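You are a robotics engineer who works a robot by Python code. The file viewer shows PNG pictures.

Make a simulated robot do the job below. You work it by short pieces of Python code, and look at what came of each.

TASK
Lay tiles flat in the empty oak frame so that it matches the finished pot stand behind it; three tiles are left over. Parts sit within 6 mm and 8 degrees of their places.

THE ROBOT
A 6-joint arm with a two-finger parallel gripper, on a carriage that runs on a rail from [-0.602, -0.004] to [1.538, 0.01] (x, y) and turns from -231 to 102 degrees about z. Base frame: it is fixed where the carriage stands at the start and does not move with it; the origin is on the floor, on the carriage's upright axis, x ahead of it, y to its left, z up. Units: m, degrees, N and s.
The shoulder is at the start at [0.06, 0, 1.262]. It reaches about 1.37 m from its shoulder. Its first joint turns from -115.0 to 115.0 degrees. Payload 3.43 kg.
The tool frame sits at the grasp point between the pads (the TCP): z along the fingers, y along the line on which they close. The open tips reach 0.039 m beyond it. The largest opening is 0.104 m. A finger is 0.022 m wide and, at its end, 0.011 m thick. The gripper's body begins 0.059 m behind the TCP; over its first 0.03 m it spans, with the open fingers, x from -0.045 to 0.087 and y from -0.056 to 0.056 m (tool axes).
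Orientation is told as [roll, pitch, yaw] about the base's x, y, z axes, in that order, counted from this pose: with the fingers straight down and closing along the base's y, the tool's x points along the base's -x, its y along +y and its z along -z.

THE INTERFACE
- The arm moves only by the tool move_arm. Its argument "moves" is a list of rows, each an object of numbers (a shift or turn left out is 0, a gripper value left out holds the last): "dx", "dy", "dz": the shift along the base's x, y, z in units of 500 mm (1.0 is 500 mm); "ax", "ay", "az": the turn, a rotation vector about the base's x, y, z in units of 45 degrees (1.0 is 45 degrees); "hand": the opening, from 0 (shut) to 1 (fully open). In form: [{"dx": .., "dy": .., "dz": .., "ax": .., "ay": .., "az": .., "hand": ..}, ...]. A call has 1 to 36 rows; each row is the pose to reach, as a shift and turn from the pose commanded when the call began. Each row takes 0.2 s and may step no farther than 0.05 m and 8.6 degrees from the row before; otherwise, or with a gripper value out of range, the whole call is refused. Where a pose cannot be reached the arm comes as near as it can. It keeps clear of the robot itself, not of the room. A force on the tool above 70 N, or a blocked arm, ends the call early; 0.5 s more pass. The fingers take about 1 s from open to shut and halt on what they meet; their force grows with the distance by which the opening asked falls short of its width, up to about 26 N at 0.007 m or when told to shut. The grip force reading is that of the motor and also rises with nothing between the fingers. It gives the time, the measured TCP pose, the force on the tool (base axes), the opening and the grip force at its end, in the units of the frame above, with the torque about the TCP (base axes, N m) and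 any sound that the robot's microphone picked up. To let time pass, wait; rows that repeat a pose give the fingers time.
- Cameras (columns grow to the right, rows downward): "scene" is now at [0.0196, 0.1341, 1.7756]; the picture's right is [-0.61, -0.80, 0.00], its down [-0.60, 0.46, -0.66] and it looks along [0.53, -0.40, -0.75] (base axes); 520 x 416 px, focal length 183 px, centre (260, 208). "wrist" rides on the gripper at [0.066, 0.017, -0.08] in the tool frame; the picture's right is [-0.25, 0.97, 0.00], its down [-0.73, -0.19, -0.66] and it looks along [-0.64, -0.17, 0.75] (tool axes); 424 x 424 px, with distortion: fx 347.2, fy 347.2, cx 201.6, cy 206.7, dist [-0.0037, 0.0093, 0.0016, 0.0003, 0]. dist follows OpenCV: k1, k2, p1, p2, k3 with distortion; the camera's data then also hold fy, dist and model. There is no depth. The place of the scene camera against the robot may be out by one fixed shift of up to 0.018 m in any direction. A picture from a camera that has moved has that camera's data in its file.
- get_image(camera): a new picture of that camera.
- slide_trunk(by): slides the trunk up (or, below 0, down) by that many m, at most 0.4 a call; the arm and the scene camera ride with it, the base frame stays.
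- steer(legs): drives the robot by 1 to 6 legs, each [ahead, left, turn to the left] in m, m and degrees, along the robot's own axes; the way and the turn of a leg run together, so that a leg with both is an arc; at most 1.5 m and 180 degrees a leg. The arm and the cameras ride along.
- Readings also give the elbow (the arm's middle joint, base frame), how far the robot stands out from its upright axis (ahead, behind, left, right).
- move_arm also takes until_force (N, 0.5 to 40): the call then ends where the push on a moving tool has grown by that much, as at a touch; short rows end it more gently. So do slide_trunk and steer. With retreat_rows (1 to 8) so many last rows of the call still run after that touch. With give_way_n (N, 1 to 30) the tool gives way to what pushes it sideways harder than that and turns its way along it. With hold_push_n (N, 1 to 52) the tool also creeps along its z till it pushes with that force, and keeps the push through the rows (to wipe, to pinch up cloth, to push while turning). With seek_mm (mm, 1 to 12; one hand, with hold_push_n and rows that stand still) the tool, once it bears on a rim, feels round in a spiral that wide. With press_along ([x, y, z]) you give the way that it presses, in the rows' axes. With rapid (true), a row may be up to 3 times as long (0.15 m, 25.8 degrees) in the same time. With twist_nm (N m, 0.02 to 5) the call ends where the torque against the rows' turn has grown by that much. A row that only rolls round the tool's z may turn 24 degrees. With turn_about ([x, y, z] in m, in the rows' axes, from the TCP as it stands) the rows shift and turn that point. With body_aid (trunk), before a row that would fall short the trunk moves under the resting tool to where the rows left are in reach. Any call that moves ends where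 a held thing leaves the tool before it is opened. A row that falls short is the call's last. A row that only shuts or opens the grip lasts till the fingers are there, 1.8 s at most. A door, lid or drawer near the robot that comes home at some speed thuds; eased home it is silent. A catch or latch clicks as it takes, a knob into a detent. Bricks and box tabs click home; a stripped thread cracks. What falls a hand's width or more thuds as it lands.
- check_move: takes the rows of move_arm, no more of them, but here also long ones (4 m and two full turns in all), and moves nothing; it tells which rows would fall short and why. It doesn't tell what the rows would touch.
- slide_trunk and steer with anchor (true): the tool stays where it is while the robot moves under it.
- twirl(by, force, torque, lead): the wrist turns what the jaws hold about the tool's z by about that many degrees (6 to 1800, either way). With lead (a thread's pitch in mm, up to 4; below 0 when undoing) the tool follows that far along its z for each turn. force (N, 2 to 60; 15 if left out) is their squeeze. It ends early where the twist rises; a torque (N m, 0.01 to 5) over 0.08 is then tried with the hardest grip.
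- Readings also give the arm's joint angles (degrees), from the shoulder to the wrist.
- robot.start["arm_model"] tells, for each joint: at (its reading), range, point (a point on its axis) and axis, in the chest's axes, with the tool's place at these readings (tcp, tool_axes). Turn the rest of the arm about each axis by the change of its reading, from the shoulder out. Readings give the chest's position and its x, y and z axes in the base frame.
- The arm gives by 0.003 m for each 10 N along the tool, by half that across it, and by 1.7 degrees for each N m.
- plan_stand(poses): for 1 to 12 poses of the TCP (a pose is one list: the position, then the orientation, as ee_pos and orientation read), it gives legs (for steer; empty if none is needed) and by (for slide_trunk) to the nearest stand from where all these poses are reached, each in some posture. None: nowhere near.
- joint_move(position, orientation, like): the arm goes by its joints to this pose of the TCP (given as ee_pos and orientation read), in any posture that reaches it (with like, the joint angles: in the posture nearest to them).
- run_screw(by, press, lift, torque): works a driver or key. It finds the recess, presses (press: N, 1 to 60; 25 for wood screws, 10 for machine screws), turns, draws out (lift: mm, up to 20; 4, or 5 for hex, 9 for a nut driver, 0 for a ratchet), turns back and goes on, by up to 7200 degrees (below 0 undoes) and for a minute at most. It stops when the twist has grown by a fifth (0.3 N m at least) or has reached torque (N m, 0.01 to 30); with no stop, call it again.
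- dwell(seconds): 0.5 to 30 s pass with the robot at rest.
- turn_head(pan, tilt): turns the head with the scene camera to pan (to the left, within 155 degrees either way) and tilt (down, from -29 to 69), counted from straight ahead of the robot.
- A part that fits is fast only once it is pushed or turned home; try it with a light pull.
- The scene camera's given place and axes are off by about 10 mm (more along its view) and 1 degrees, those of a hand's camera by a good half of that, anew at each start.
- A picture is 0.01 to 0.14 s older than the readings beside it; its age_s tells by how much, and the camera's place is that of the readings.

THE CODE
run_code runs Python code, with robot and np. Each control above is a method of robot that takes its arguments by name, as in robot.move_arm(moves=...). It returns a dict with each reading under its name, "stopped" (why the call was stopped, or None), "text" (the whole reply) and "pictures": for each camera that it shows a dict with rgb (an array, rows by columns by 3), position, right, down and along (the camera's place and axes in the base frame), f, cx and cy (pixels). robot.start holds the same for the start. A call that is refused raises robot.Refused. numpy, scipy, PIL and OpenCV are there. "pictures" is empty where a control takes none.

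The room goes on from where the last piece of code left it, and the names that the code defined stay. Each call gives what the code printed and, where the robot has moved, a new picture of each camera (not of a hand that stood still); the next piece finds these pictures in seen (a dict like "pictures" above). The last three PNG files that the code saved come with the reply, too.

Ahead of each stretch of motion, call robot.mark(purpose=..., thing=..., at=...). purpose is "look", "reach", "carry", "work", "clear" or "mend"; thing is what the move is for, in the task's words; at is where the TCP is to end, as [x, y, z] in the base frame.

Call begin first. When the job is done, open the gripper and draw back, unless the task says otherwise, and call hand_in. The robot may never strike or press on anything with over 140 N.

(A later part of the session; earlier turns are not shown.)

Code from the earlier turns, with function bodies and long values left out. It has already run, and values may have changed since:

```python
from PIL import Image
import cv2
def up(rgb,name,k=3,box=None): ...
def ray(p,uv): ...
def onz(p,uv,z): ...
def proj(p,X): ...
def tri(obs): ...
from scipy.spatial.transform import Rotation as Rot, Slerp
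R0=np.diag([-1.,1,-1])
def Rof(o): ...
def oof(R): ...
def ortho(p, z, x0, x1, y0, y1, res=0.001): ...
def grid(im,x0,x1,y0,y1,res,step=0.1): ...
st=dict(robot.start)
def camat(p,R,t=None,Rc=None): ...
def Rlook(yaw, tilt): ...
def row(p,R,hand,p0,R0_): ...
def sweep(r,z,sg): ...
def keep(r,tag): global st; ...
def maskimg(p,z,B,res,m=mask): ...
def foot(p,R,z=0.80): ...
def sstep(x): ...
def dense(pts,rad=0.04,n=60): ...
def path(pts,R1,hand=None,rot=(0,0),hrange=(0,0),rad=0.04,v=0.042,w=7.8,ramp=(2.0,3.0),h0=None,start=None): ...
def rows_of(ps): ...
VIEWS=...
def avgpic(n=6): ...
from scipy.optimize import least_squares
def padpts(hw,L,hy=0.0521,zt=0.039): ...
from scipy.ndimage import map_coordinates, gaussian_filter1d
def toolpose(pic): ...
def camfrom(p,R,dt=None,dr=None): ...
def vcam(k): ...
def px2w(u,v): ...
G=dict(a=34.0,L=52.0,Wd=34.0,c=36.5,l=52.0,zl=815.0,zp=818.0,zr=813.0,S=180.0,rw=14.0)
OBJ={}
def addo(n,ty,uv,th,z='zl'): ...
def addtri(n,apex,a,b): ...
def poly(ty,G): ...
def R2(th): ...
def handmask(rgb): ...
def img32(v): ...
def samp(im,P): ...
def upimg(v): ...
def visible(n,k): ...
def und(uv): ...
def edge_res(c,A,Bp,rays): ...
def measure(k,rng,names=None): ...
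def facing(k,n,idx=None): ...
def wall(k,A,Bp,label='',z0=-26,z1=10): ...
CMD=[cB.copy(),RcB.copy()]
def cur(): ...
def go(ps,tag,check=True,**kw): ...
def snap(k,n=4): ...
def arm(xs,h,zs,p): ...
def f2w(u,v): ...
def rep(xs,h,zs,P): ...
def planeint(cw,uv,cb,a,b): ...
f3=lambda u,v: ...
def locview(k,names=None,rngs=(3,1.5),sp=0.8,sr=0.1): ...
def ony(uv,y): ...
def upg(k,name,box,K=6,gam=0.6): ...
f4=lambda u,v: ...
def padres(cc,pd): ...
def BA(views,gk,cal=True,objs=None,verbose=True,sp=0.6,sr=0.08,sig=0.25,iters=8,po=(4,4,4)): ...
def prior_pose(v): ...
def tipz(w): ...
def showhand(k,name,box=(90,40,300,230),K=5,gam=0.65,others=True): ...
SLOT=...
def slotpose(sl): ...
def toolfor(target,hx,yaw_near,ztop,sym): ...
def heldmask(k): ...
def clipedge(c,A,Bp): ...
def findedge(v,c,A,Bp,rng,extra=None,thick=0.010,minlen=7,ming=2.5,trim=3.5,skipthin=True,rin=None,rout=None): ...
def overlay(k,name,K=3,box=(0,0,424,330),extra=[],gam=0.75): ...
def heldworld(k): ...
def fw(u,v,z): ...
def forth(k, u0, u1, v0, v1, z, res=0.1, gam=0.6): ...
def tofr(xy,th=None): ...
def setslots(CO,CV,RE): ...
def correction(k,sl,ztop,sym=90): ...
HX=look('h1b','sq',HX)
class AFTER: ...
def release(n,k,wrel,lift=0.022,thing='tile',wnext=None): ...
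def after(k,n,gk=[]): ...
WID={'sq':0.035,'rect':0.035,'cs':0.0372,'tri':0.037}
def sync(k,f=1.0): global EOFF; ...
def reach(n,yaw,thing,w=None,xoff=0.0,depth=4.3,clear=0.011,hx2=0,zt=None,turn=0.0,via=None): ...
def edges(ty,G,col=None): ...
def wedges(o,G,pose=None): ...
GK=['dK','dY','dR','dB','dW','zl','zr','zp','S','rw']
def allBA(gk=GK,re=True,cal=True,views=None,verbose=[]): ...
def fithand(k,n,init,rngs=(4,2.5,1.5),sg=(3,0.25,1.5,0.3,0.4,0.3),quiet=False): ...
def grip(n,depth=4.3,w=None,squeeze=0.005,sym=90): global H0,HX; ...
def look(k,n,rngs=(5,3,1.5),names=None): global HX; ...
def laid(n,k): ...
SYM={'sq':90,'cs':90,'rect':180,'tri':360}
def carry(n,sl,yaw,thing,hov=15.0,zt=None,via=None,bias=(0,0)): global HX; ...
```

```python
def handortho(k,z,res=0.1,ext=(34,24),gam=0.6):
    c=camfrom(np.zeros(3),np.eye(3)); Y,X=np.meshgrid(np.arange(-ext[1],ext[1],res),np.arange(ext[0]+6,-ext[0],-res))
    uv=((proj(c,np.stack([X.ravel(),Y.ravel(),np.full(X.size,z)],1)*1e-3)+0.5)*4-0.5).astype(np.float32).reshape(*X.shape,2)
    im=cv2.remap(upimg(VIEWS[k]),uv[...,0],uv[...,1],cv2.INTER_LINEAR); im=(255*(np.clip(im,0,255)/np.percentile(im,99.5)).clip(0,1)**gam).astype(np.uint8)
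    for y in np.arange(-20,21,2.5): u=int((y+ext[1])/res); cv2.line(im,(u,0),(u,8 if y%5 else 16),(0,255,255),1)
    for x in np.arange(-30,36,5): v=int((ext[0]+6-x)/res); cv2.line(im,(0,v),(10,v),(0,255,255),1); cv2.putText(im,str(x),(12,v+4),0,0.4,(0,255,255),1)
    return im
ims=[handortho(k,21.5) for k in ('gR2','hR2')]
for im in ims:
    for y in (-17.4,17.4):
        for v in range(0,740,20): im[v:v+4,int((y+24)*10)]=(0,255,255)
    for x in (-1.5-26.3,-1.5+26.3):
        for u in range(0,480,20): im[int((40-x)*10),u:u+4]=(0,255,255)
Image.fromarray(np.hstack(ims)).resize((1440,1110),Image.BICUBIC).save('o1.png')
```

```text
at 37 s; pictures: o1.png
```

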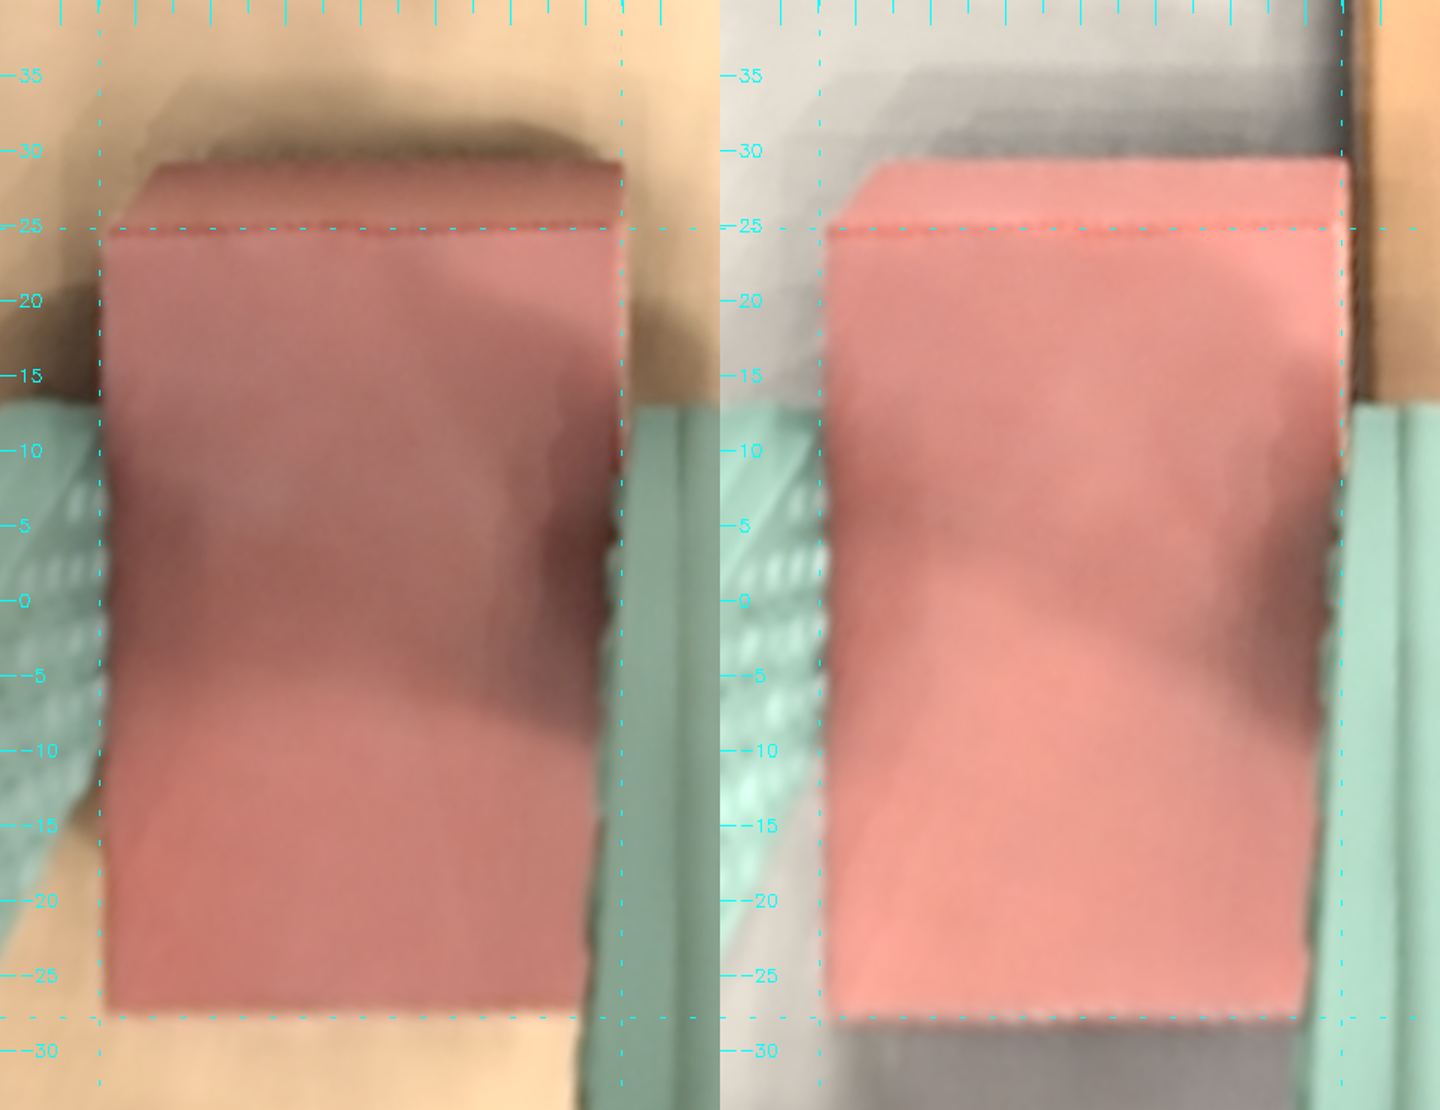

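```python
GAM=[2.2]
def linimg(v):
    if v.get('ling')!=GAM[0]:
        v['lin']=cv2.resize(((img32(v)/255)**GAM[0]).astype(np.float32),None,fx=4,fy=4,interpolation=cv2.INTER_CUBIC); v['ling']=GAM[0]
    if 'mask' not in v: v['mask']=handmask(v['pic']['rgb'])
    return v['lin']
def upimg(v):
    if 'mask' not in v: v['mask']=handmask(v['pic']['rgb'])
    return cv2.resize(img32(v),None,fx=4,fy=4,interpolation=cv2.INTER_CUBIC)
for v in VIEWS.values(): v.pop('up',None)
def findedge(v,c,A,Bp,rng,extra=None,thick=0.010,minlen=7,ming=2.5,trim=3.5,skipthin=True):
    U=linimg(v); cl=clipedge(c,A,Bp)
    if cl is None: return []
    A,Bp=cl; a,b=proj(c,[A,Bp]); Ln=np.linalg.norm(b-a)
    if Ln<10: return []
    upv=c.get('upv',np.array([0,0,1.])); d=(Bp-A)/np.linalg.norm(Bp-A); nw=np.cross(d,upv)
    za,zb=(A-c['position'])@c['along'],(Bp-c['position'])@c['along']; sx=np.linspace(0,1,int(Ln)); ts=sx*za/(sx*za+(1-sx)*zb)
    X=A+np.outer(ts,Bp-A); P=proj(c,X); t=(b-a)/Ln; n=np.array([t[1],-t[0]]); M=X[len(X)//2]
    if (proj(c,M+nw*0.001)[0]-proj(c,M)[0])@n<0: n=-n
    sides=(proj(c,X-upv*thick)-P)@n
    ok=(np.linalg.norm(P-a,axis=1)>trim)&(np.linalg.norm(P-b,axis=1)>trim)&(P.min(1)>rng+2)&(P.max(1)<421-rng)
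    if skipthin: ok&=~((sides>0.3)&(sides<3.0))
    Pi=np.clip(P.round().astype(int),0,423); ok&=v['mask'][Pi[:,1],Pi[:,0]]==0
    if extra is not None: ok&=extra[Pi[:,1],Pi[:,0]]==0
    idx=np.where(ok)[0]
    if len(idx)<minlen: return []
    runs=np.split(idx,np.where(np.diff(idx)>1)[0]+1); out=[]
    for run in runs:
        if len(run)<minlen: continue
        for ch in np.array_split(run,max(1,min(4,len(run)//12))):
            side=sides[ch].mean(); hi=rng if side<=0.3 or not skipthin else min(rng,side*0.5)
            off=np.arange(-rng-1.5,hi+1.51,0.125)
            Q=P[ch][:,None,:]+off[None,:,None]*n
            pr=samp(U,(Q+0.5)*4-0.5).mean(0)
            lv=max(pr.mean(),1e-3); g=gaussian_filter1d(pr,3.0,axis=0,order=1)/0.125*255/GAM[0]*lv**(1/GAM[0]-1)
            y=g@np.array([0.3,0.59,0.11]); gm=np.sqrt(y**2+0.15*((g-y[:,None])**2).sum(1))
            sel=np.where((off>=-rng)&(off<=hi))[0]; i=sel[np.argmax(gm[sel])]
            if i in (sel[0],sel[-1]) or gm[i]<ming: continue
            dd=0.5*(gm[i-1]-gm[i+1])/(gm[i-1]-2*gm[i]+gm[i+1])
            out.append((P[ch].mean(0)+n*(off[i]+dd*0.125),min(1.0,gm[i]/10)*(0.6 if side>0.3 else 1.0)))
    return out
for gm in (1.0,2.2,3.0,2.2):
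    GAM[0]=gm; print('gamma',gm); allBA(GK+['sc'])
    rr=np.concatenate([v['res'] for v in VIEWS.values()]); print('mad',np.median(np.abs(rr)).round(3),'sc',round(G['sc'],4),len(rr))
    for k in ('gR2','hR2'): fithand(k,'R2',H0,sg=(2,0.3,1.5,0.4,0.4,0.3))
    for k in ('g1d','h1','h1b'): fithand(k,'K3',[2.5,0.15,0,22,0,0],sg=(2,0.3,1.5,0.4,0.4,0.3))
```

```text
gamma 1.0
cal [  6.27   4.45 -15.83  -0.21  -0.45   0.09] +- [0.21 0.11 0.36 0.03 0.04 0.05] pad [10.4  69.63  0.89 18.8 ] padrms 0.59
dK 0.84(0.09) dY 0.55(0.09) dR 0.76(0.11) dB 0.85(0.09) dW 0.43(0.09) zl 813.59(0.39) zr 817.93(0.45) zp 823.41(0.53) S 184.72(0.26) rw 13.30(0.05) sc 0.99(0.00)
hR2 28 mad px 0.07 corr [ 0.1  -0.7  -0.29  0.01 -0.02  0.05]
mad 0.095 sc 0.9931 667
in hand [ -1.45   0.02 179.81  21.38   0.07   0.08] +- [0.22 0.12 0.25 0.3  0.28 0.28] res by edge {0: -0.17, 1: -0.02, 2: 0.41, 3: -0.16}
in hand [ -1.11   0.33 180.47  20.88  -0.37   0.12] +- [0.25 0.11 0.26 0.32 0.31 0.28] res by edge {0: 0.38, 1: 0.1, 2: 0.62, 3: 0.68}
in hand [ 2.46  0.25 -0.65 21.98  0.02  0.  ] +- [0.25 0.19 0.54 0.36 0.35 0.3 ] res by edge {0: 0.24, 1: -0.15, 2: 0.45, 3: -0.0}
in hand [ 2.63  0.07 -0.18 21.91 -0.04  0.01] +- [0.24 0.18 0.53 0.34 0.34 0.3 ] res by edge {1: 0.1, 2: 0.05, 3: 0.02}
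in hand [ 2.26  0.07 -0.66 22.22  0.34  0.01] +- [0.25 0.24 0.6  0.36 0.35 0.3 ] res by edge {1: -0.59, 2: 0.26, 3: -0.14}
gamma 2.2
cal [  6.18   4.41 -15.87  -0.22  -0.41   0.08] +- [0.21 0.11 0.36 0.03 0.04 0.05] pad [10.4  69.65  0.87 18.82] padrms 0.60
dK 0.74(0.09) dY 0.62(0.09) dR 0.74(0.11) dB 0.83(0.09) dW 0.60(0.09) zl 813.61(0.39) zr 818.03(0.46) zp 823.37(0.53) S 184.81(0.27) rw 13.18(0.05) sc 0.99(0.00)
hR2 29 mad px 0.10 corr [ 0.16 -0.68 -0.15  0.03 -0.02  0.03]
mad 0.096 sc 0.9911 669
in hand [ -1.42   0.09 180.    21.26   0.     0.11] +- [0.23 0.13 0.26 0.32 0.29 0.28] res by edge {0: -0.13, 1: 0.0, 2: 1.22, 3: -0.11}
in hand [ -1.09   0.26 180.52  20.95  -0.33   0.11] +- [0.25 0.11 0.26 0.32 0.31 0.28] res by edge {0: 0.42, 1: 0.09, 2: 0.49, 3: 0.6}
in hand [ 2.49  0.21 -0.48 21.9  -0.12  0.  ] +- [0.26 0.19 0.55 0.37 0.36 0.3 ] res by edge {0: 0.09, 1: 0.01, 3: 0.04}
in hand [ 2.59  0.06 -0.17 21.94 -0.01  0.01] +- [0.24 0.18 0.54 0.34 0.34 0.3 ] res by edge {1: 0.04, 2: 0.05, 3: 0.01}
in hand [ 2.25  0.39 -0.31 22.21  0.38  0.07] +- [0.25 0.21 0.58 0.36 0.35 0.3 ] res by edge {0: 0.82, 1: -0.76, 2: 0.97, 3: -0.16}
gamma 3.0
cal [  6.15   4.39 -15.88  -0.23  -0.4    0.07] +- [0.21 0.11 0.36 0.03 0.04 0.05] pad [10.39 69.66  0.86 18.83] padrms 0.61
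dK 0.70(0.09) dY 0.69(0.09) dR 0.80(0.10) dB 0.85(0.09) dW 0.71(0.09) zl 813.64(0.39) zr 818.11(0.47) zp 823.34(0.54) S 184.80(0.28) rw 13.11(0.05) sc 0.99(0.00)
hR2 29 mad px 0.11 corr [ 0.24 -0.69 -0.02  0.03 -0.02  0.02]
mad 0.108 sc 0.9919 667
in hand [ -1.31   0.19 180.1   21.05   0.01   0.16] +- [0.22 0.13 0.27 0.31 0.29 0.28] res by edge {0: -0.03, 1: 0.01, 2: 1.09, 3: -0.07}
in hand [ -1.12   0.25 180.73  21.05  -0.39   0.11] +- [0.25 0.11 0.27 0.32 0.31 0.28] res by edge {0: 0.24, 1: 0.09, 2: 0.31, 3: 0.6}
in hand [ 2.57  0.19 -0.35 21.84 -0.25 -0.  ] +- [0.24 0.18 0.51 0.35 0.34 0.29] res by edge {0: -0.04, 1: 0.3, 2: -0.45, 3: 0.07}
in hand [ 2.63  0.19 -0.01 21.82  0.07  0.06] +- [0.24 0.18 0.54 0.34 0.34 0.3 ] res by edge {0: 1.01, 1: -0.04, 2: 0.27, 3: -0.0}
in hand [ 2.31  0.36 -0.09 22.17  0.31  0.07] +- [0.27 0.2  0.6  0.37 0.36 0.3 ] res by edge {0: 0.58, 1: -0.86, 2: 0.86, 3: -0.14}
gamma 2.2
cal [  6.19   4.42 -15.87  -0.22  -0.41   0.08] +- [0.21 0.11 0.36 0.03 0.04 0.05] pad [10.4  69.65  0.87 18.82] padrms 0.60
dK 0.69(0.09) dY 0.61(0.09) dR 0.74(0.11) dB 0.82(0.09) dW 0.60(0.10) zl 813.63(0.39) zr 818.00(0.46) zp 823.18(0.54) S 184.85(0.27) rw 13.20(0.05) sc 0.99(0.00)
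hR2 29 mad px 0.10 corr [ 0.19 -0.71 -0.13  0.03 -0.02  0.03]
mad 0.093 sc 0.9908 664
in hand [ -1.41   0.09 180.    21.26  -0.01   0.11] +- [0.23 0.13 0.26 0.32 0.29 0.28] res by edge {0: -0.13, 1: 0.01, 2: 1.23, 3: -0.1}
in hand [ -1.09   0.26 180.52  20.94  -0.34   0.11] +- [0.25 0.11 0.26 0.32 0.31 0.28] res by edge {0: 0.42, 1: 0.09, 2: 0.49, 3: 0.61}
in hand [ 2.49  0.19 -0.48 21.94 -0.08 -0.  ] +- [0.26 0.19 0.54 0.37 0.35 0.3 ] res by edge {0: 0.05, 1: -0.1, 3: 0.02}
in hand [ 2.65  0.2  -0.03 21.85  0.1   0.06] +- [0.24 0.18 0.53 0.34 0.34 0.3 ] res by edge {0: 1.06, 1: -0.1, 2: 0.25, 3: -0.01}
in hand [ 2.35  0.36 -0.03 22.16  0.32  0.07] +- [0.26 0.2  0.61 0.36 0.36 0.3 ] res by edge {0: 0.66, 1: -0.85, 2: 0.92, 3: -0.15}
at 37 s; pictures: none, as the robot has not moved
```

```python
setslots(73.0,73.0,27.4); WID.update(sq=0.0347,rect=0.0347,cs=0.03685,tri=0.0366)
def handfit(k,n):
    flat=OBJ[n]['ty']!='tri'
    return fithand(k,n,H0,sg=(2,0.12 if flat else 0.3,0.2 if flat else 0.5,0.35,0.3,0.2))
def look(k,n,rngs=(5,3,1.5),names=None):
    snap(k); x=handfit(k,n); heldmask(k); p,R=locview(k,names,rngs=rngs,sp=0.5,sr=0.07)
    c,th,tilt=heldworld(k); print('true-cmd',((p-CMD[0])*1000).round(2),Rot.from_matrix(R@CMD[1].T).as_rotvec(degrees=True).round(2),'| held in frame',tofr(c,th).round(2),'top %.2f'%c[2],'tilt',tilt.round(1),'sd',VIEWS[k]['sd'].round(2))
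    return x
def setdown(n,sl,up=0.3,k=None,guard=5):
    global HX
    k=k or 'h'+n; d,dth=correction(k,sl,G['zp']+up,SYM[OBJ[n]['ty']])
    p,R=cur(); Rz=Rot.from_euler('z',dth,degrees=True).as_matrix(); Rn=Rz@R
    off=R@np.array([HX[0],HX[1],HX[3]])*1e-3; d=d-(Rz@off-off)
    fs=(0.06,0.2,0.45,0.7,0.88,0.97,1.0)
    r=go([(p+d*[1,1,f],Rn,None) for f in fs],n+' set',until_force=guard)
    k='s'+n; HX=look(k,n); overlay(k,'o2.png',K=2); return r
H0[1]=0.15; HX=handfit('hR2','R2')
r=setdown('R2','topR')
```

```text
in hand [ -1.14   0.18 180.16  20.99  -0.28   0.04] +- [0.22 0.09 0.16 0.26 0.25 0.19] res by edge {0: 0.25, 1: 0.1, 2: 0.93, 3: 0.7}
held in frame [-26.72 -73.26  -0.4 ] top 839.01 slot (-27.4, -73.0, 0) -> shift [ -0.64   0.34 -15.52] turn 0.40
R2 set rows 7 t 39.0 p [0.7129, -0.4753, 0.8452] o [-0.1, 0.2, 173.0] err mm [-0.5  0.3  0.7] [ 0.1 -0.2 -0.3] F [-0.8, 0.4, 0.4] T [0.02, -0.06, -0.01] w 0.0347 g 14.8 J [-3.8, 66.4, 0.0, 70.9, 0.2, 42.5, 160.4] stop None
    ["joints allow a turn about the tool's z of: [10.0, -330.0]"]
view sR2 cam tool [ 0.711  -0.4753  0.8449] [ -0.05   0.4  172.78] cam-cmd [-2.1  0.2 -0.5] ee-cmd [-0.2  0.1 -0.1]
in hand [ -1.34   0.18 179.92  21.22   0.04   0.04] +- [0.2  0.08 0.15 0.24 0.24 0.19] res by edge {0: 0.08, 1: 0.03, 2: 0.65, 3: -0.03}
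sR2 26 mad px 0.09 corr [ 0.42 -0.31  0.02  0.08 -0.    0.05]
true-cmd [-0.76 -0.16 -0.26] [ 0.1  -0.34 -0.42] | held in frame [-29.33 -72.88  -0.16] top 823.82 tilt [-0.4 -0.1] sd [0.32 0.05 0.27 0.05 0.07 0.05]
at 39 s; pictures: scene, wrist, o2.png
```

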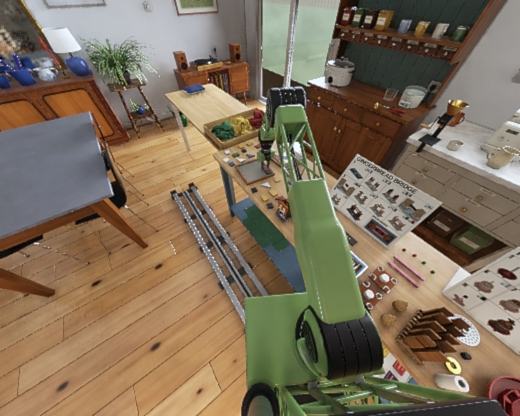

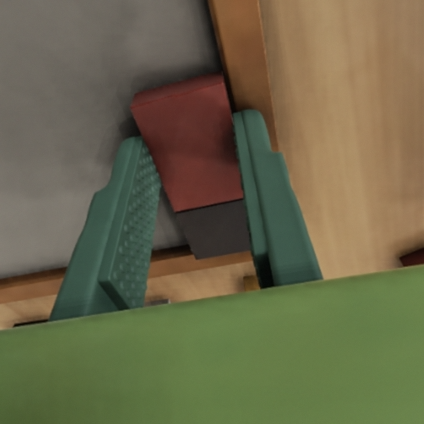

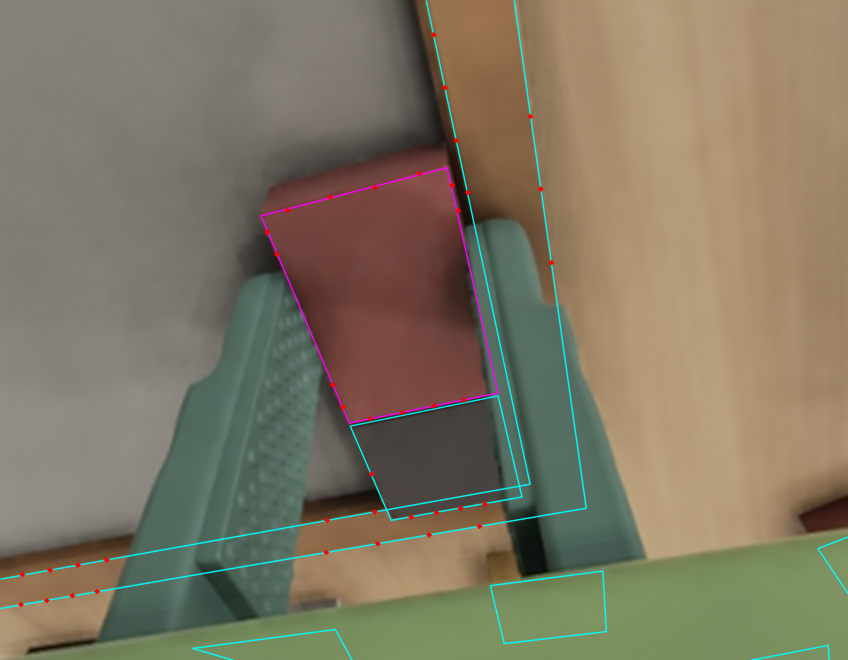

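```python
release('R2','sR2',0.040,thing='red oblong tile',wnext=0.063)
after('aR2','R2'); allBA(); overlay('aR2','o1.png')
def status():
    for n,o in OBJ.items():
        if n.startswith('L'): print(n,tofr(o['pose'],o['pose'][2]).round(2),end=' | ')
    print()
status(); print(OBJ['R1']['pose'],OBJ['FR']['pose'])
```

```text
R2 release rows 5 t 40.7 p [0.712, -0.4749, 0.8656] o [-0.1, 0.1, 173.0] err mm [-1.4  0.7 -0.9] [ 0.1 -0.1 -0.3] F [0.3, -0.2, 0.9] T [0.01, 0.02, -0.03] w 0.0628 g 0.0 J [-3.8, 65.1, 0.0, 71.1, 0.2, 43.6, 160.4] stop None
    ["joints allow a turn about the tool's z of: [10.0, -330.0]"]
view aR2 cam tool [ 0.7114 -0.4753  0.8671] [  0.01   0.26 172.88] cam-cmd [-1.8  0.1 -0.2] ee-cmd [-1.1  0.5 -1.7]
aR2 57 mad px 0.11 corr [ 0.52 -0.48 -0.42  0.04  0.01 -0.03]
laid R2 [-29.34 -72.68   0.07] +- [0.12 0.09 0.22] true-cmd [-0.93 -0.16 -1.38]
cal [  6.21   4.43 -15.87  -0.2   -0.42   0.06] +- [0.21 0.11 0.35 0.03 0.04 0.05] pad [10.4  69.65  0.88 18.82] padrms 0.61
dK 0.69(0.04) dY 0.62(0.03) dR 0.74(0.03) dB 0.83(0.03) dW 0.59(0.05) zl 813.73(0.38) zr 818.24(0.43) zp 823.63(0.45) S 184.78(0.26) rw 13.17(0.04)
aR2 57 mad px 0.08 corr [ 0.39 -0.36 -0.31  0.02 -0.01 -0.02]
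LK3 [-73.62 -72.79   0.24] | LR2 [-29.24 -72.71   0.08] | 
[ 432.09292289 -496.6061868   -84.88429093] [ 748.95450878 -406.65449988   -6.84698739]
at 41 s; pictures: scene, wrist, o1.png
```

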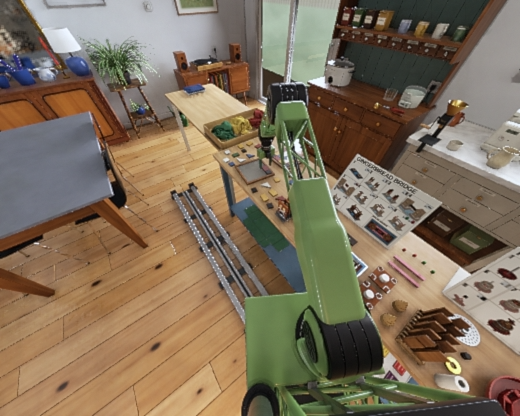

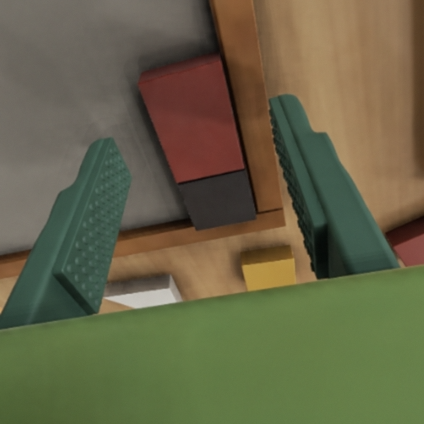

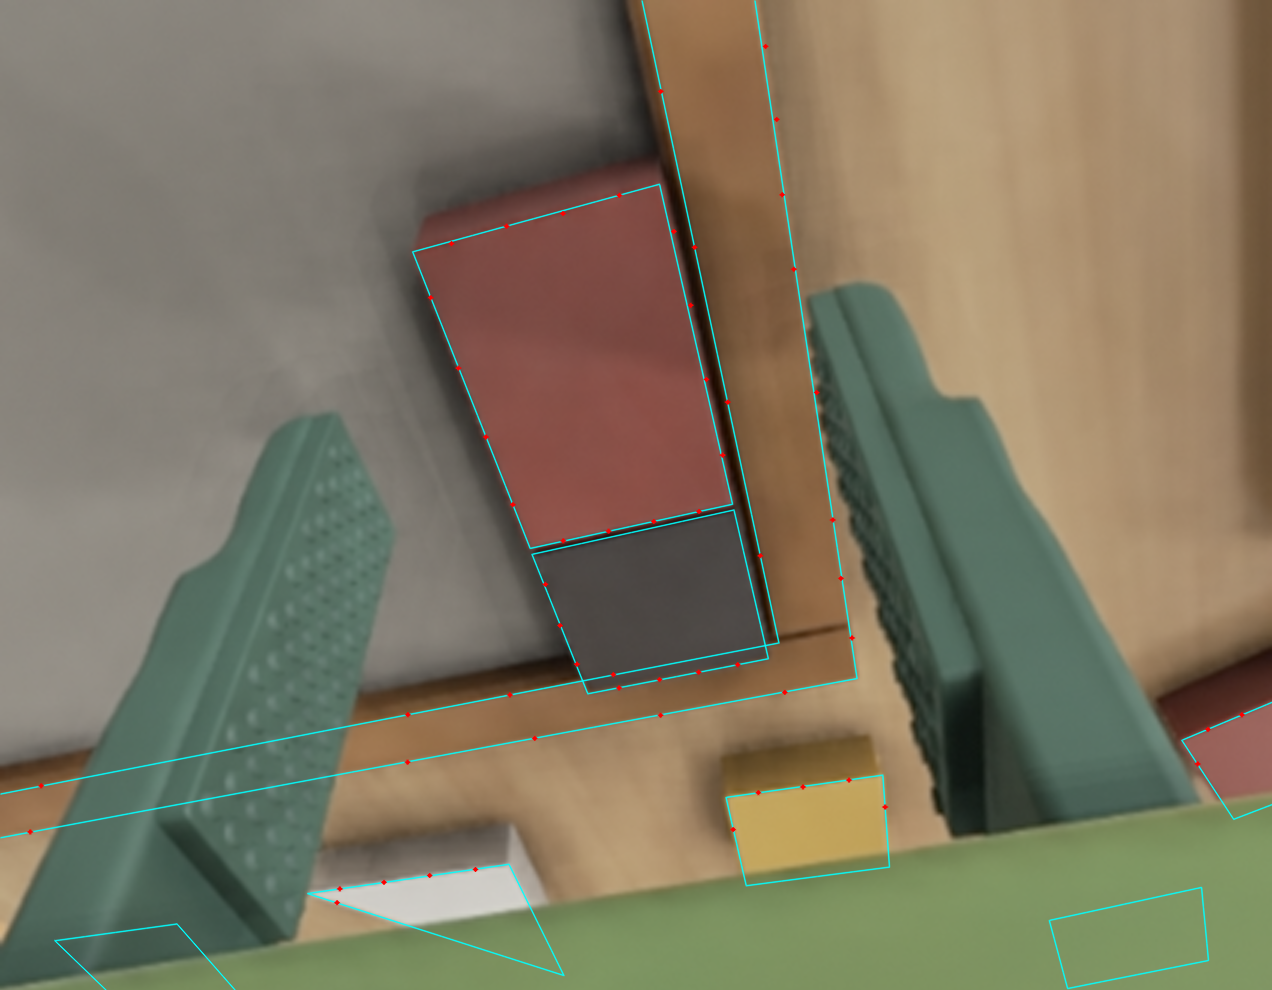

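```python
def measure(k,rng,names=None):
    v=VIEWS[k]; c=vcam(k); obs=[]
    occ=np.zeros((424,424),np.uint8)
    for n,o in OBJ.items():
        if o['z']=='zp' and visible(n,k):
            P=np.array([e[0] for e in wedges(o,G)]); P=np.r_[P,P-[0,0,0.006]]
            if ((P-c['position'])@c['along']).min()>0.02: cv2.fillConvexPoly(occ,cv2.convexHull(np.clip(proj(c,P),-2000,2000).round().astype(np.int32)),1)
    occ=cv2.dilate(occ,np.ones((5,5),np.uint8)); ex=v.get('extra'); exf=occ if ex is None else occ|ex
    for n in (names or OBJ):
        o=OBJ[n]
        if not visible(n,k): continue
        for i,(A,Bp) in enumerate(wedges(o,G)):
            isf=o['ty']=='frame'; th=0.012 if not isf else (0.016 if i<4 else 0.005); e_=exf if isf else ex
            r_=rng if o['z']!='zp' else min(rng,2.0)
            e=findedge(v,c,A,Bp,r_,extra=e_,thick=th)
            if not e: e=[(uv,w*0.4) for uv,w in findedge(v,c,A,Bp,r_,extra=e_,thick=th,skipthin=False)]
            for uv,w in e: obs.append((n,i,uv,w))
    v['obs']=obs; return obs
EOFF=np.array([-0.2,-0.2,-0.9])*1e-3
reach('R1',OBJ['R1']['pose'][2]-90,'red oblong tile',w=0.0525,xoff=-1.0,depth=4.6)
```

```text
R1 reach rows 11 t 43.3 p [0.4344, -0.4957, 0.8388] o [-0.1, 0.1, -175.0] err mm [1.3 0.8 0.4] [ 0.1 -0.1 -0.1] F [-0.1, -0.1, 0.0] T [0.02, 0.02, 0.01] w 0.0628 g 0.1 J [6.8, 55.7, 0.0, 107.9, 0.3, 16.3, 137.7] stop None
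    ["joints allow a turn about the tool's z of: [30.0, -310.0]"]
view rR1 cam tool [ 0.4346 -0.4957  0.8392] [  -0.02    0.12 -175.04] cam-cmd [ 1.4  0.6 -0.1] ee-cmd [ 1.1  0.6 -0.5]
rR1 22 mad px 0.12 corr [ 0.07  0.84 -0.19  0.02  0.01 -0.01]
tile in tool [-2.8   1.57 25.05] angle -0.1 depth at contact 4.22 true-cmd [ 1.3   1.45 -0.51] [ 0.08 -0.1  -0.15]
at 43 s; pictures: scene, wrist, o1.png
```

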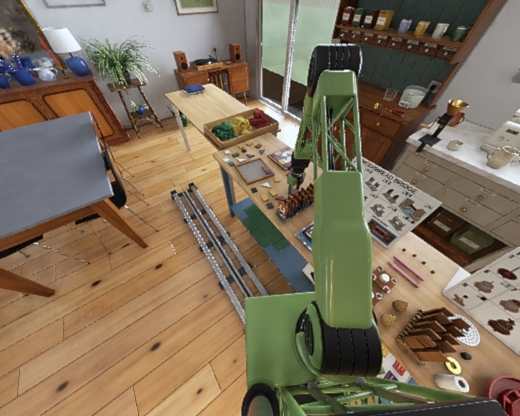

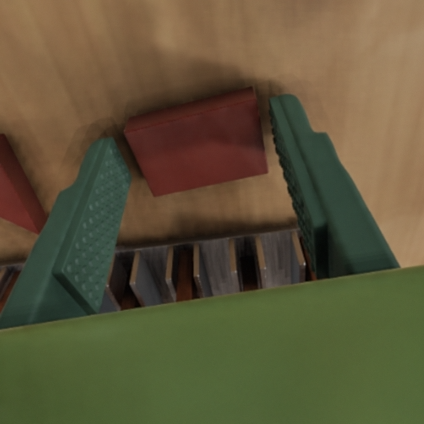

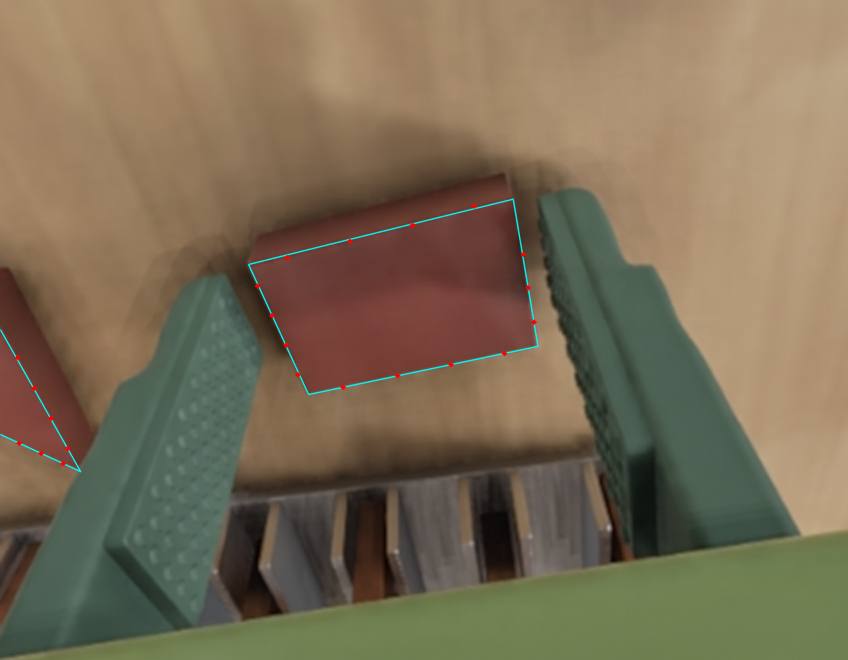

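```python
def grip(n,depth=4.3,w=None,squeeze=0.005,tol=(0.9,0.9)):
    global HX,H0
    k='r'+n; w=w or WID[OBJ[n]['ty']]; pt,Rt=VIEWS[k]['pose']; o=OBJ[n]['pose']; tri_=OBJ[n]['ty']=='tri'
    g_=o[:2]+(R2(o[2])@[WID['tri']*1000/6,0] if tri_ else 0)
    t=Rt.T@(np.r_[g_,G['zl']]-pt*1000)
    dz=tipz(w)*1000-t[2]-depth
    need=dz>tol[0] or dz<-tol[1] or abs(t[1])>2.2 or (tri_ and abs(t[0])>3)
    d=(Rt@np.array([t[0] if tri_ else 0,t[1],0])+[0,0,dz]) if need else np.zeros(3)
    p,R=cur(); h=(w-squeeze)/0.104
    ps=([(p+d*1e-3,R,None)] if need else [])+[(p+d*1e-3,R,h)]*2
    r=go(ps,n+' grip'); OBJ[n]['views']=set(VIEWS)
    k='g'+n; snap(k)
    pt2=pt+d*1e-3; t=Rt.T@(np.r_[o[:2],G['zl']]-pt2*1000); th=oof(Rt)[2]-o[2]; th=np.round(th/90)*90
    y0=(Rt.T@np.r_[o[:2]-g_,0])[1]
    H0=np.array([t[0],y0+0.15,th,t[2]-0.2,0,0]); print('expected',H0.round(2))
    HX=handfit(k,n); heldmask(k)
    print('depth %.2f'%(tipz(st['gripper_width'])*1000-HX[3]))
    overlay(k,'o3.png',K=3,box=(70,30,330,260))
    assert abs(r['gripper_width']-w)<0.0025 and r['grip_force']>8,'grip not as expected'
    return k
grip('R1',depth=4.4,w=0.0525)
carry('R1','rightR',-187,'red oblong tile to the right column of the frame',hov=10)
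```

```text
R1 grip rows 2 t 44.0 p [0.4343, -0.4955, 0.8388] o [-0.2, 0.1, -175.0] err mm [1.2 1.  0.4] [ 0.2 -0.1 -0.1] F [-0.6, -0.2, -0.9] T [-0.02, -0.02, -0.02] w 0.0527 g 15.2 J [6.8, 55.7, 0.0, 108.0, 0.4, 16.3, 137.7] stop None
    ['mean force: [0.06, -0.01, 0.06]', "joints allow a turn about the tool's z of: [30.0, -310.0]"]
view gR1 cam tool [ 0.4345 -0.4955  0.8391] [  -0.03    0.13 -175.04] cam-cmd [ 1.2  0.8 -0.2] ee-cmd [ 1.   0.8 -0.5]
expected [ -2.8    0.15 -90.    24.85   0.     0.  ]
in hand [ -2.25   0.18 -90.    24.63  -0.06  -0.  ] +- [0.23 0.1  0.18 0.29 0.28 0.19] res by edge {0: 0.15, 1: 0.23, 2: 0.01, 3: 0.84}
depth 4.68
yaw [  0.    0.  173.2]
R1 carry rows 12 t 46.9 p [0.684, -0.3697, 0.8581] o [0.3, 0.1, 173.1] err mm [ 2.   1.1 -0.2] [-0.3 -0.1 -0.1] F [0.4, 0.0, -0.3] T [0.02, 0.01, -0.01] w 0.0527 g 15.1 J [-8.8, 61.2, 0.0, 84.1, -0.4, 34.5, 165.8] stop None
    ["joints allow a turn about the tool's z of: [0.0, -330.0]"]
view hR1 cam tool [ 0.6818 -0.3705  0.8583] [  0.33   0.17 173.05] cam-cmd [-0.4  0.1 -0.8] ee-cmd [ 1.8  0.9 -1.1]
in hand [ -2.7    0.19 -90.05  25.05   0.08   0.01] +- [0.25 0.12 0.18 0.32 0.28 0.19] res by edge {0: -0.27, 1: -0.7, 2: -0.13}
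hR1 47 mad px 0.27 corr [ 0.24 -0.01 -1.05  0.   -0.03  0.11]
true-cmd [ 0.96  0.52 -2.  ] [-0.33 -0.14  0.02] | held in frame [-72.31  28.1    0.08] top 832.10 tilt [-0.2  0.3] sd [0.1  0.08 0.08 0.05 0.04 0.04]
held in frame [-72.31  28.1    0.08] top 832.10 slot (-73.0, 27.4, 90) -> shift [-0.77 -0.62 -8.47] turn -0.08
at 47 s; pictures: scene, wrist, o3.png, o1.png
```

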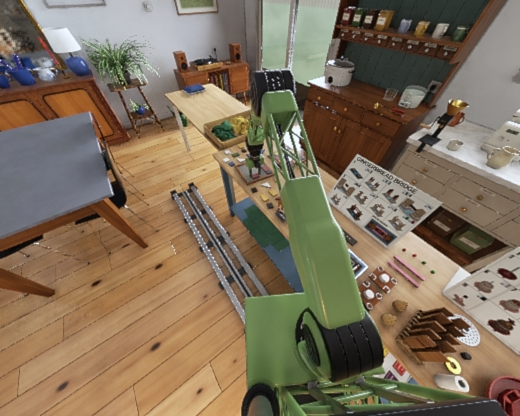

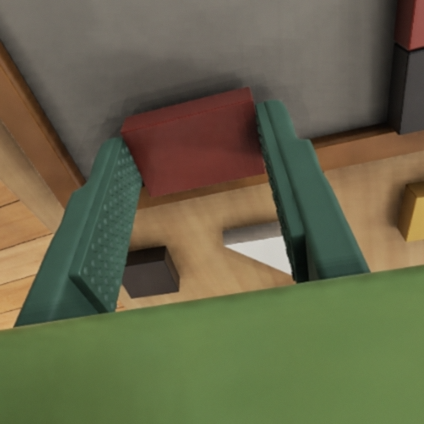

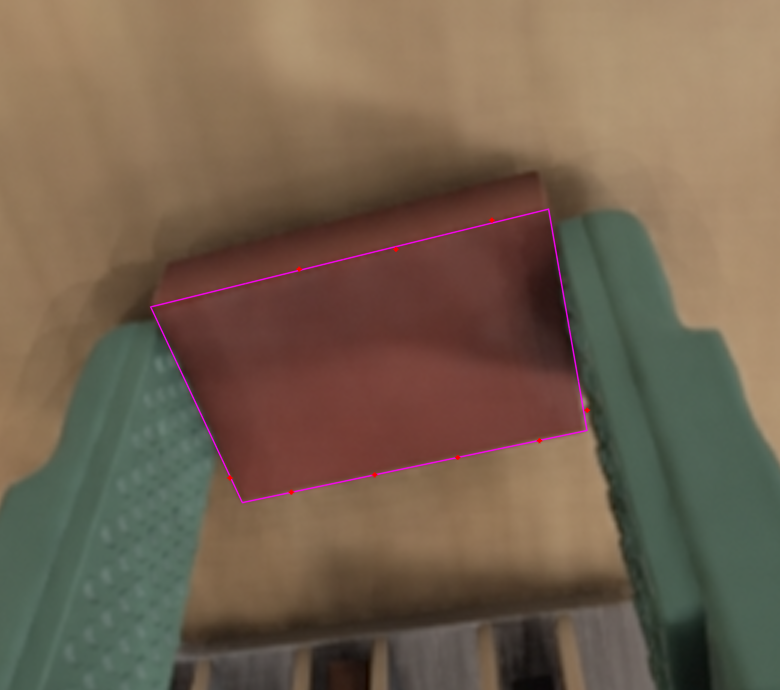

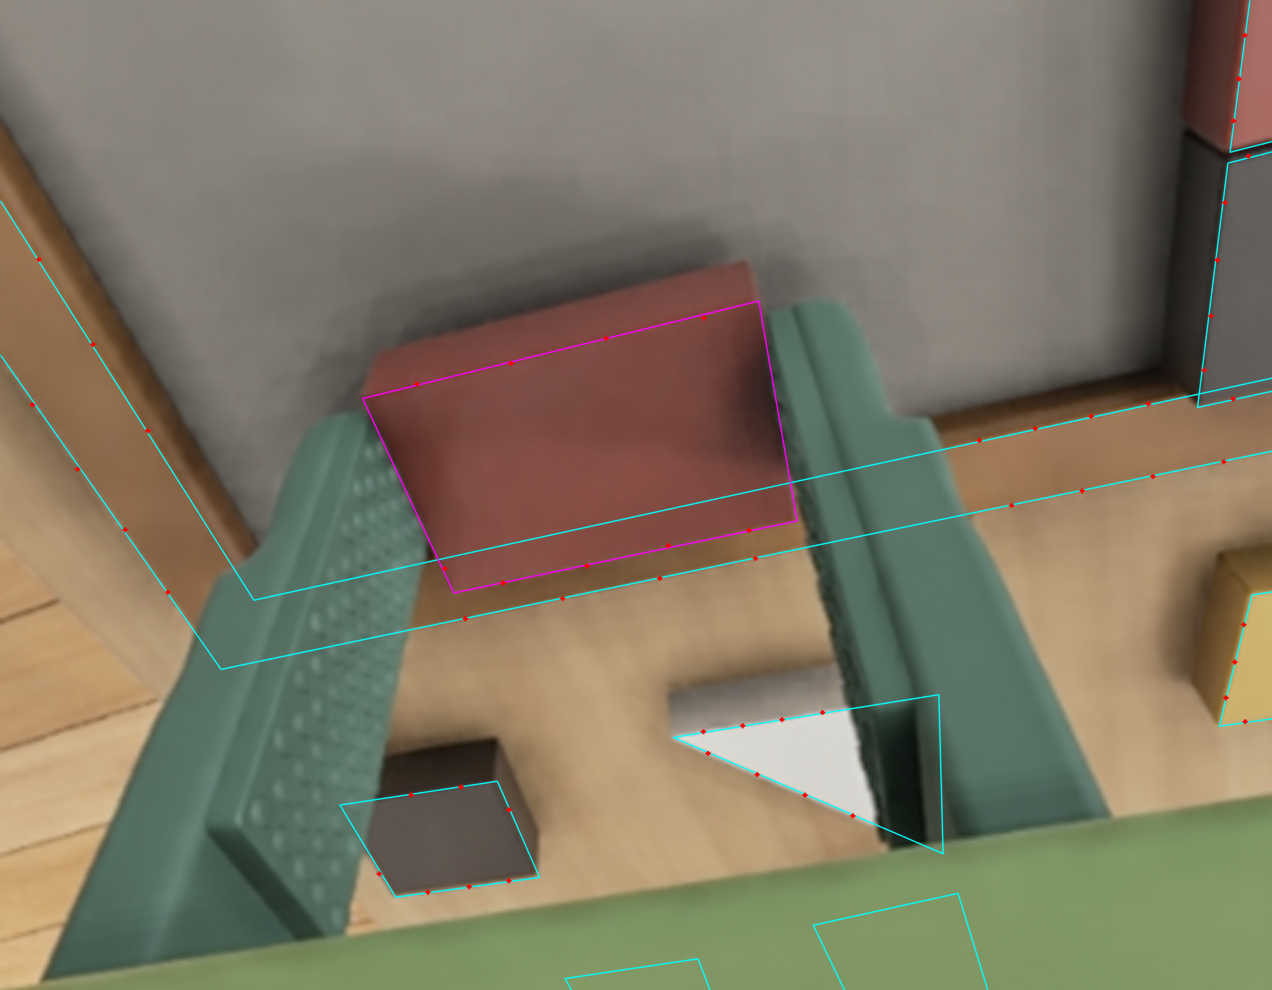

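```python
allBA(GK+['sc']); print(G['sc'],OBJ['FR']['pose']); status()
r=setdown('R1','rightR')
```

```text
cal [  6.24   4.4  -15.94  -0.19  -0.41   0.02] +- [0.2  0.1  0.35 0.03 0.04 0.04] pad [10.41 69.68  0.89 18.84] padrms 0.64
dK 0.65(0.08) dY 0.59(0.08) dR 0.70(0.09) dB 0.80(0.08) dW 0.54(0.08) zl 813.84(0.37) zr 818.33(0.40) zp 824.07(0.40) S 184.65(0.22) rw 13.19(0.04) sc 0.99(0.00)
hR1 48 mad px 0.15 corr [ 0.21 -0.18 -0.91  0.01 -0.02  0.07]
0.9893065483119919 [ 748.805306   -406.6573736    -6.79578292]
LK3 [-73.22 -72.9    0.11] | LR2 [-28.92 -72.7   -0.04] | 
held in frame [-72.15  28.02  -0.02] top 832.24 slot (-73.0, 27.4, 90) -> shift [-0.91 -0.52 -7.87] turn 0.02
R1 set rows 7 t 48.4 p [0.6825, -0.3706, 0.8501] o [0.3, 0.2, 173.2] err mm [ 1.4  0.7 -0.3] [-0.3 -0.2  0. ] F [1.4, -0.2, -0.7] T [-0.02, -0.05, 0.04] w 0.0527 g 14.9 J [-8.8, 61.6, 0.0, 84.3, -0.3, 33.9, 165.7] stop None
    ["joints allow a turn about the tool's z of: [0.0, -330.0]"]
view sR1 cam tool [ 0.6804 -0.3697  0.8519] [  0.2    0.27 173.1 ] cam-cmd [-0.9  1.4  0.6] ee-cmd [ 1.2  0.5 -1.2]
in hand [ -2.65   0.18 -90.09  24.99   0.06   0.03] +- [0.23 0.11 0.18 0.29 0.28 0.19] res by edge {0: -0.24, 1: -0.11, 2: -0.21}
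sR1 40 mad px 0.13 corr [ 0.38  0.15 -0.25 -0.02 -0.06  0.05]
true-cmd [ 0.53  1.13 -0.53] [-0.29 -0.27  0.01] | held in frame [-73.37  28.17   0.06] top 825.76 tilt [-0.3  0.3] sd [0.1  0.09 0.08 0.05 0.05 0.04]
at 48 s; pictures: scene, wrist, o2.png
```

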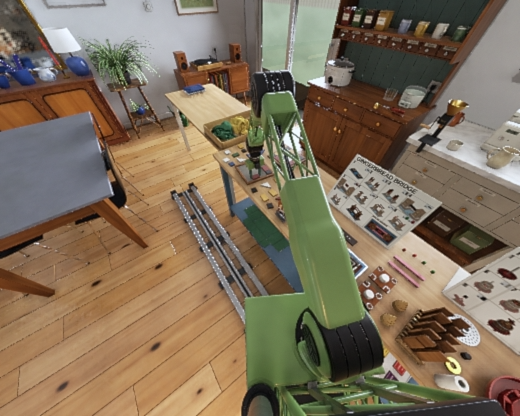

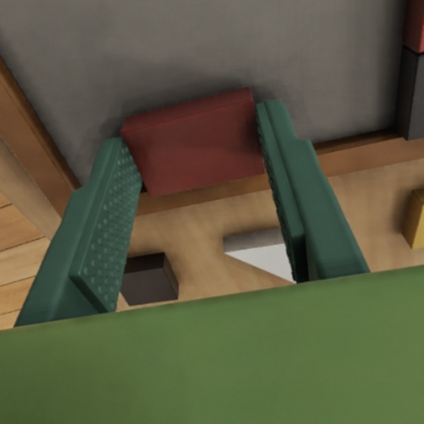

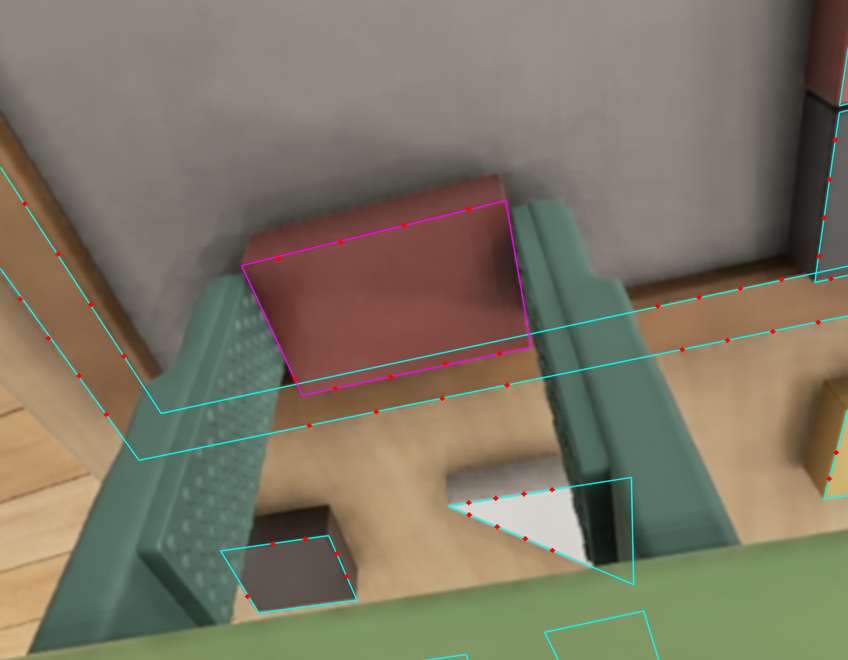

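```python
def release(n,k,wrel,lift=0.022,thing='tile',wnext=None,fix=None):
    p,R=cur(); pre=[]
    if fix is not None:
        d=np.r_[R2(OBJ['FR']['pose'][2])@np.array(fix[:2],float),fix[2]]*1e-3; p=p+d; pre=[(p,R,None)]*2
    robot.mark(purpose='clear',thing=thing,at=(p+[0,0,lift]).round(4).tolist())
    h=wrel/0.104; h2=h if wnext is None or abs(wnext-wrel)<0.0032 else wnext/0.104
    laid(n,k)
    if fix is not None: OBJ['L'+n]['pose'][:2]+=d[:2]*1000
    r=go(pre+[(p,R,h),(p+[0,0,0.15*lift],R,h),(p+[0,0,0.55*lift],R,h),(p+[0,0,0.9*lift],R,h2),(p+[0,0,lift],R,h2)],n+' release')
    after('a'+n,n); overlay('a'+n,'o1.png',K=2); status()
release('R1','sR1',0.058,thing='red oblong tile',wnext=0.046,fix=(0,-0.7,-1.3))
for k in ('K1','K2'): print(OBJ[k]['pose'],OBJ[k]['sd'])
```

```text
R1 release rows 7 t 50.5 p [0.6811, -0.3719, 0.8723] o [0.3, 0.3, 173.2] err mm [0.1 0.1 1.2] [-0.3 -0.3  0. ] F [-0.4, -0.2, -0.5] T [-0.03, -0.01, 0.02] w 0.046 g 0.0 J [-8.7, 60.2, 0.0, 84.5, -0.3, 35.0, 165.5] stop None
    ["joints allow a turn about the tool's z of: [0.0, -330.0]"]
view aR1 cam tool [ 0.6806 -0.3722  0.8714] [  0.21   0.33 173.19] cam-cmd [-0.6 -0.4 -0.6] ee-cmd [-0.1 -0.1  0.3]
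aR1 61 mad px 0.20 corr [ 0.22  0.25 -0.71 -0.    0.07 -0.01]
laid R1 [-73.37  27.12   0.12] +- [0.1  0.09 0.27] true-cmd [-0.13  0.02 -0.87]
LK3 [-73.22 -72.9    0.11] | LR2 [-28.92 -72.7   -0.04] | LR1 [-73.37  27.12   0.12] | 
[ 429.58801839 -306.03976374   -8.29860458] [0.37201687 0.30914446 1.66439163]
[ 591.38646934 -299.36271016   -9.66759856] [0.25358224 0.20727256 0.56970432]
at 50 s; pictures: scene, wrist, o1.png
```

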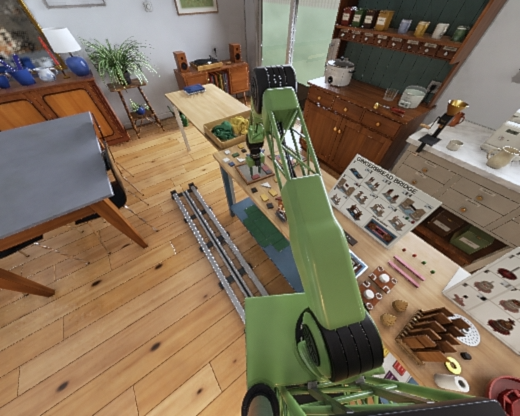

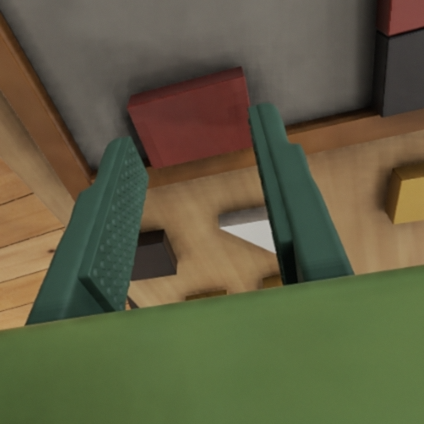

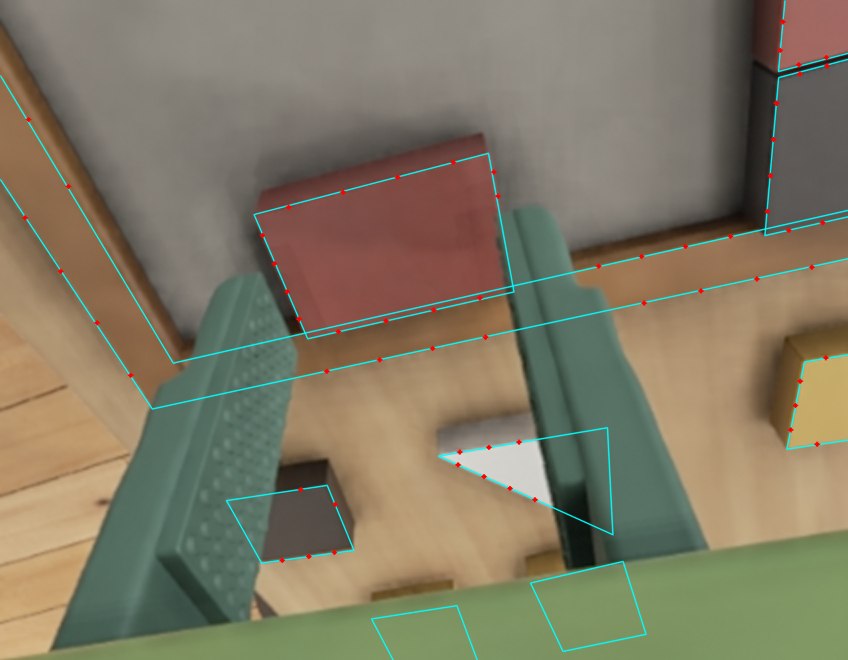

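```python
def resby(k):
    v=VIEWS[k]; d={}
    for (n,i,uv,w),r in zip(v['obs'],v['res']): d.setdefault(f'{n}.{i}',[]).append(r)
    print(k,' '.join('%s:%.2f'%(a,np.mean(b)) for a,b in d.items()))
for k in ('hR1','sR1','aR1'): resby(k)
OBJ['K1']['pose']=np.array([429.3,-306.3,-17.]); OBJ['K1']['prior']=(OBJ['K1']['pose'].copy(),(1.5,1.5,1.0))
Bq=(0.385,0.475,-0.35,-0.26)
ims=[]
for k in ('W0','W1','g1','g1b'):
    im=(255*(ortho(vcam(k),G['zl']*1e-3,*Bq,0.0003)/255)**0.6).astype(np.uint8)
    for A,Bp in wedges(OBJ['K1'],G):
        cv2.line(im,*[(int((Bq[1]-q[0])/0.0003),int((q[1]-Bq[2])/0.0003)) for q in (A,Bp)],(0,255,255),1)
    ims.append(im)
Image.fromarray(np.hstack(ims)).save('o1.png')
```

```text
hR1 K2.0:0.33 K2.1:-0.15 K2.2:-0.08 K2.3:-0.18 YS.0:-0.04 YS.1:-0.27 WT1.0:0.15 WT1.1:0.13 FR.0:0.35 FR.1:0.12 FR.5:0.35 FR.6:0.15 LK3.1:0.06 LK3.2:-0.20 LK3.3:-0.06 LR2.0:0.12
sR1 K2.0:0.39 K2.2:0.08 K2.3:-0.11 YS.0:0.13 WT1.0:0.17 WT1.1:0.07 FR.0:0.35 FR.1:0.09 FR.5:0.34 FR.6:0.23 LK3.2:-0.06 LK3.3:-0.11
aR1 K2.1:-0.09 K2.2:0.14 K2.3:-0.12 YS.0:0.15 YS.1:-0.27 YS.3:0.30 WT1.0:0.20 WT1.1:0.03 FR.0:-0.13 FR.1:0.20 FR.5:0.28 FR.6:0.66 LK3.1:-0.70 LK3.2:-0.13 LK3.3:0.08 LR2.0:0.10 LR2.1:-0.69 LR1.0:-0.32 LR1.1:0.17 LR1.2:-0.26 LR1.3:0.88
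at 50 s; pictures: o1.png
```

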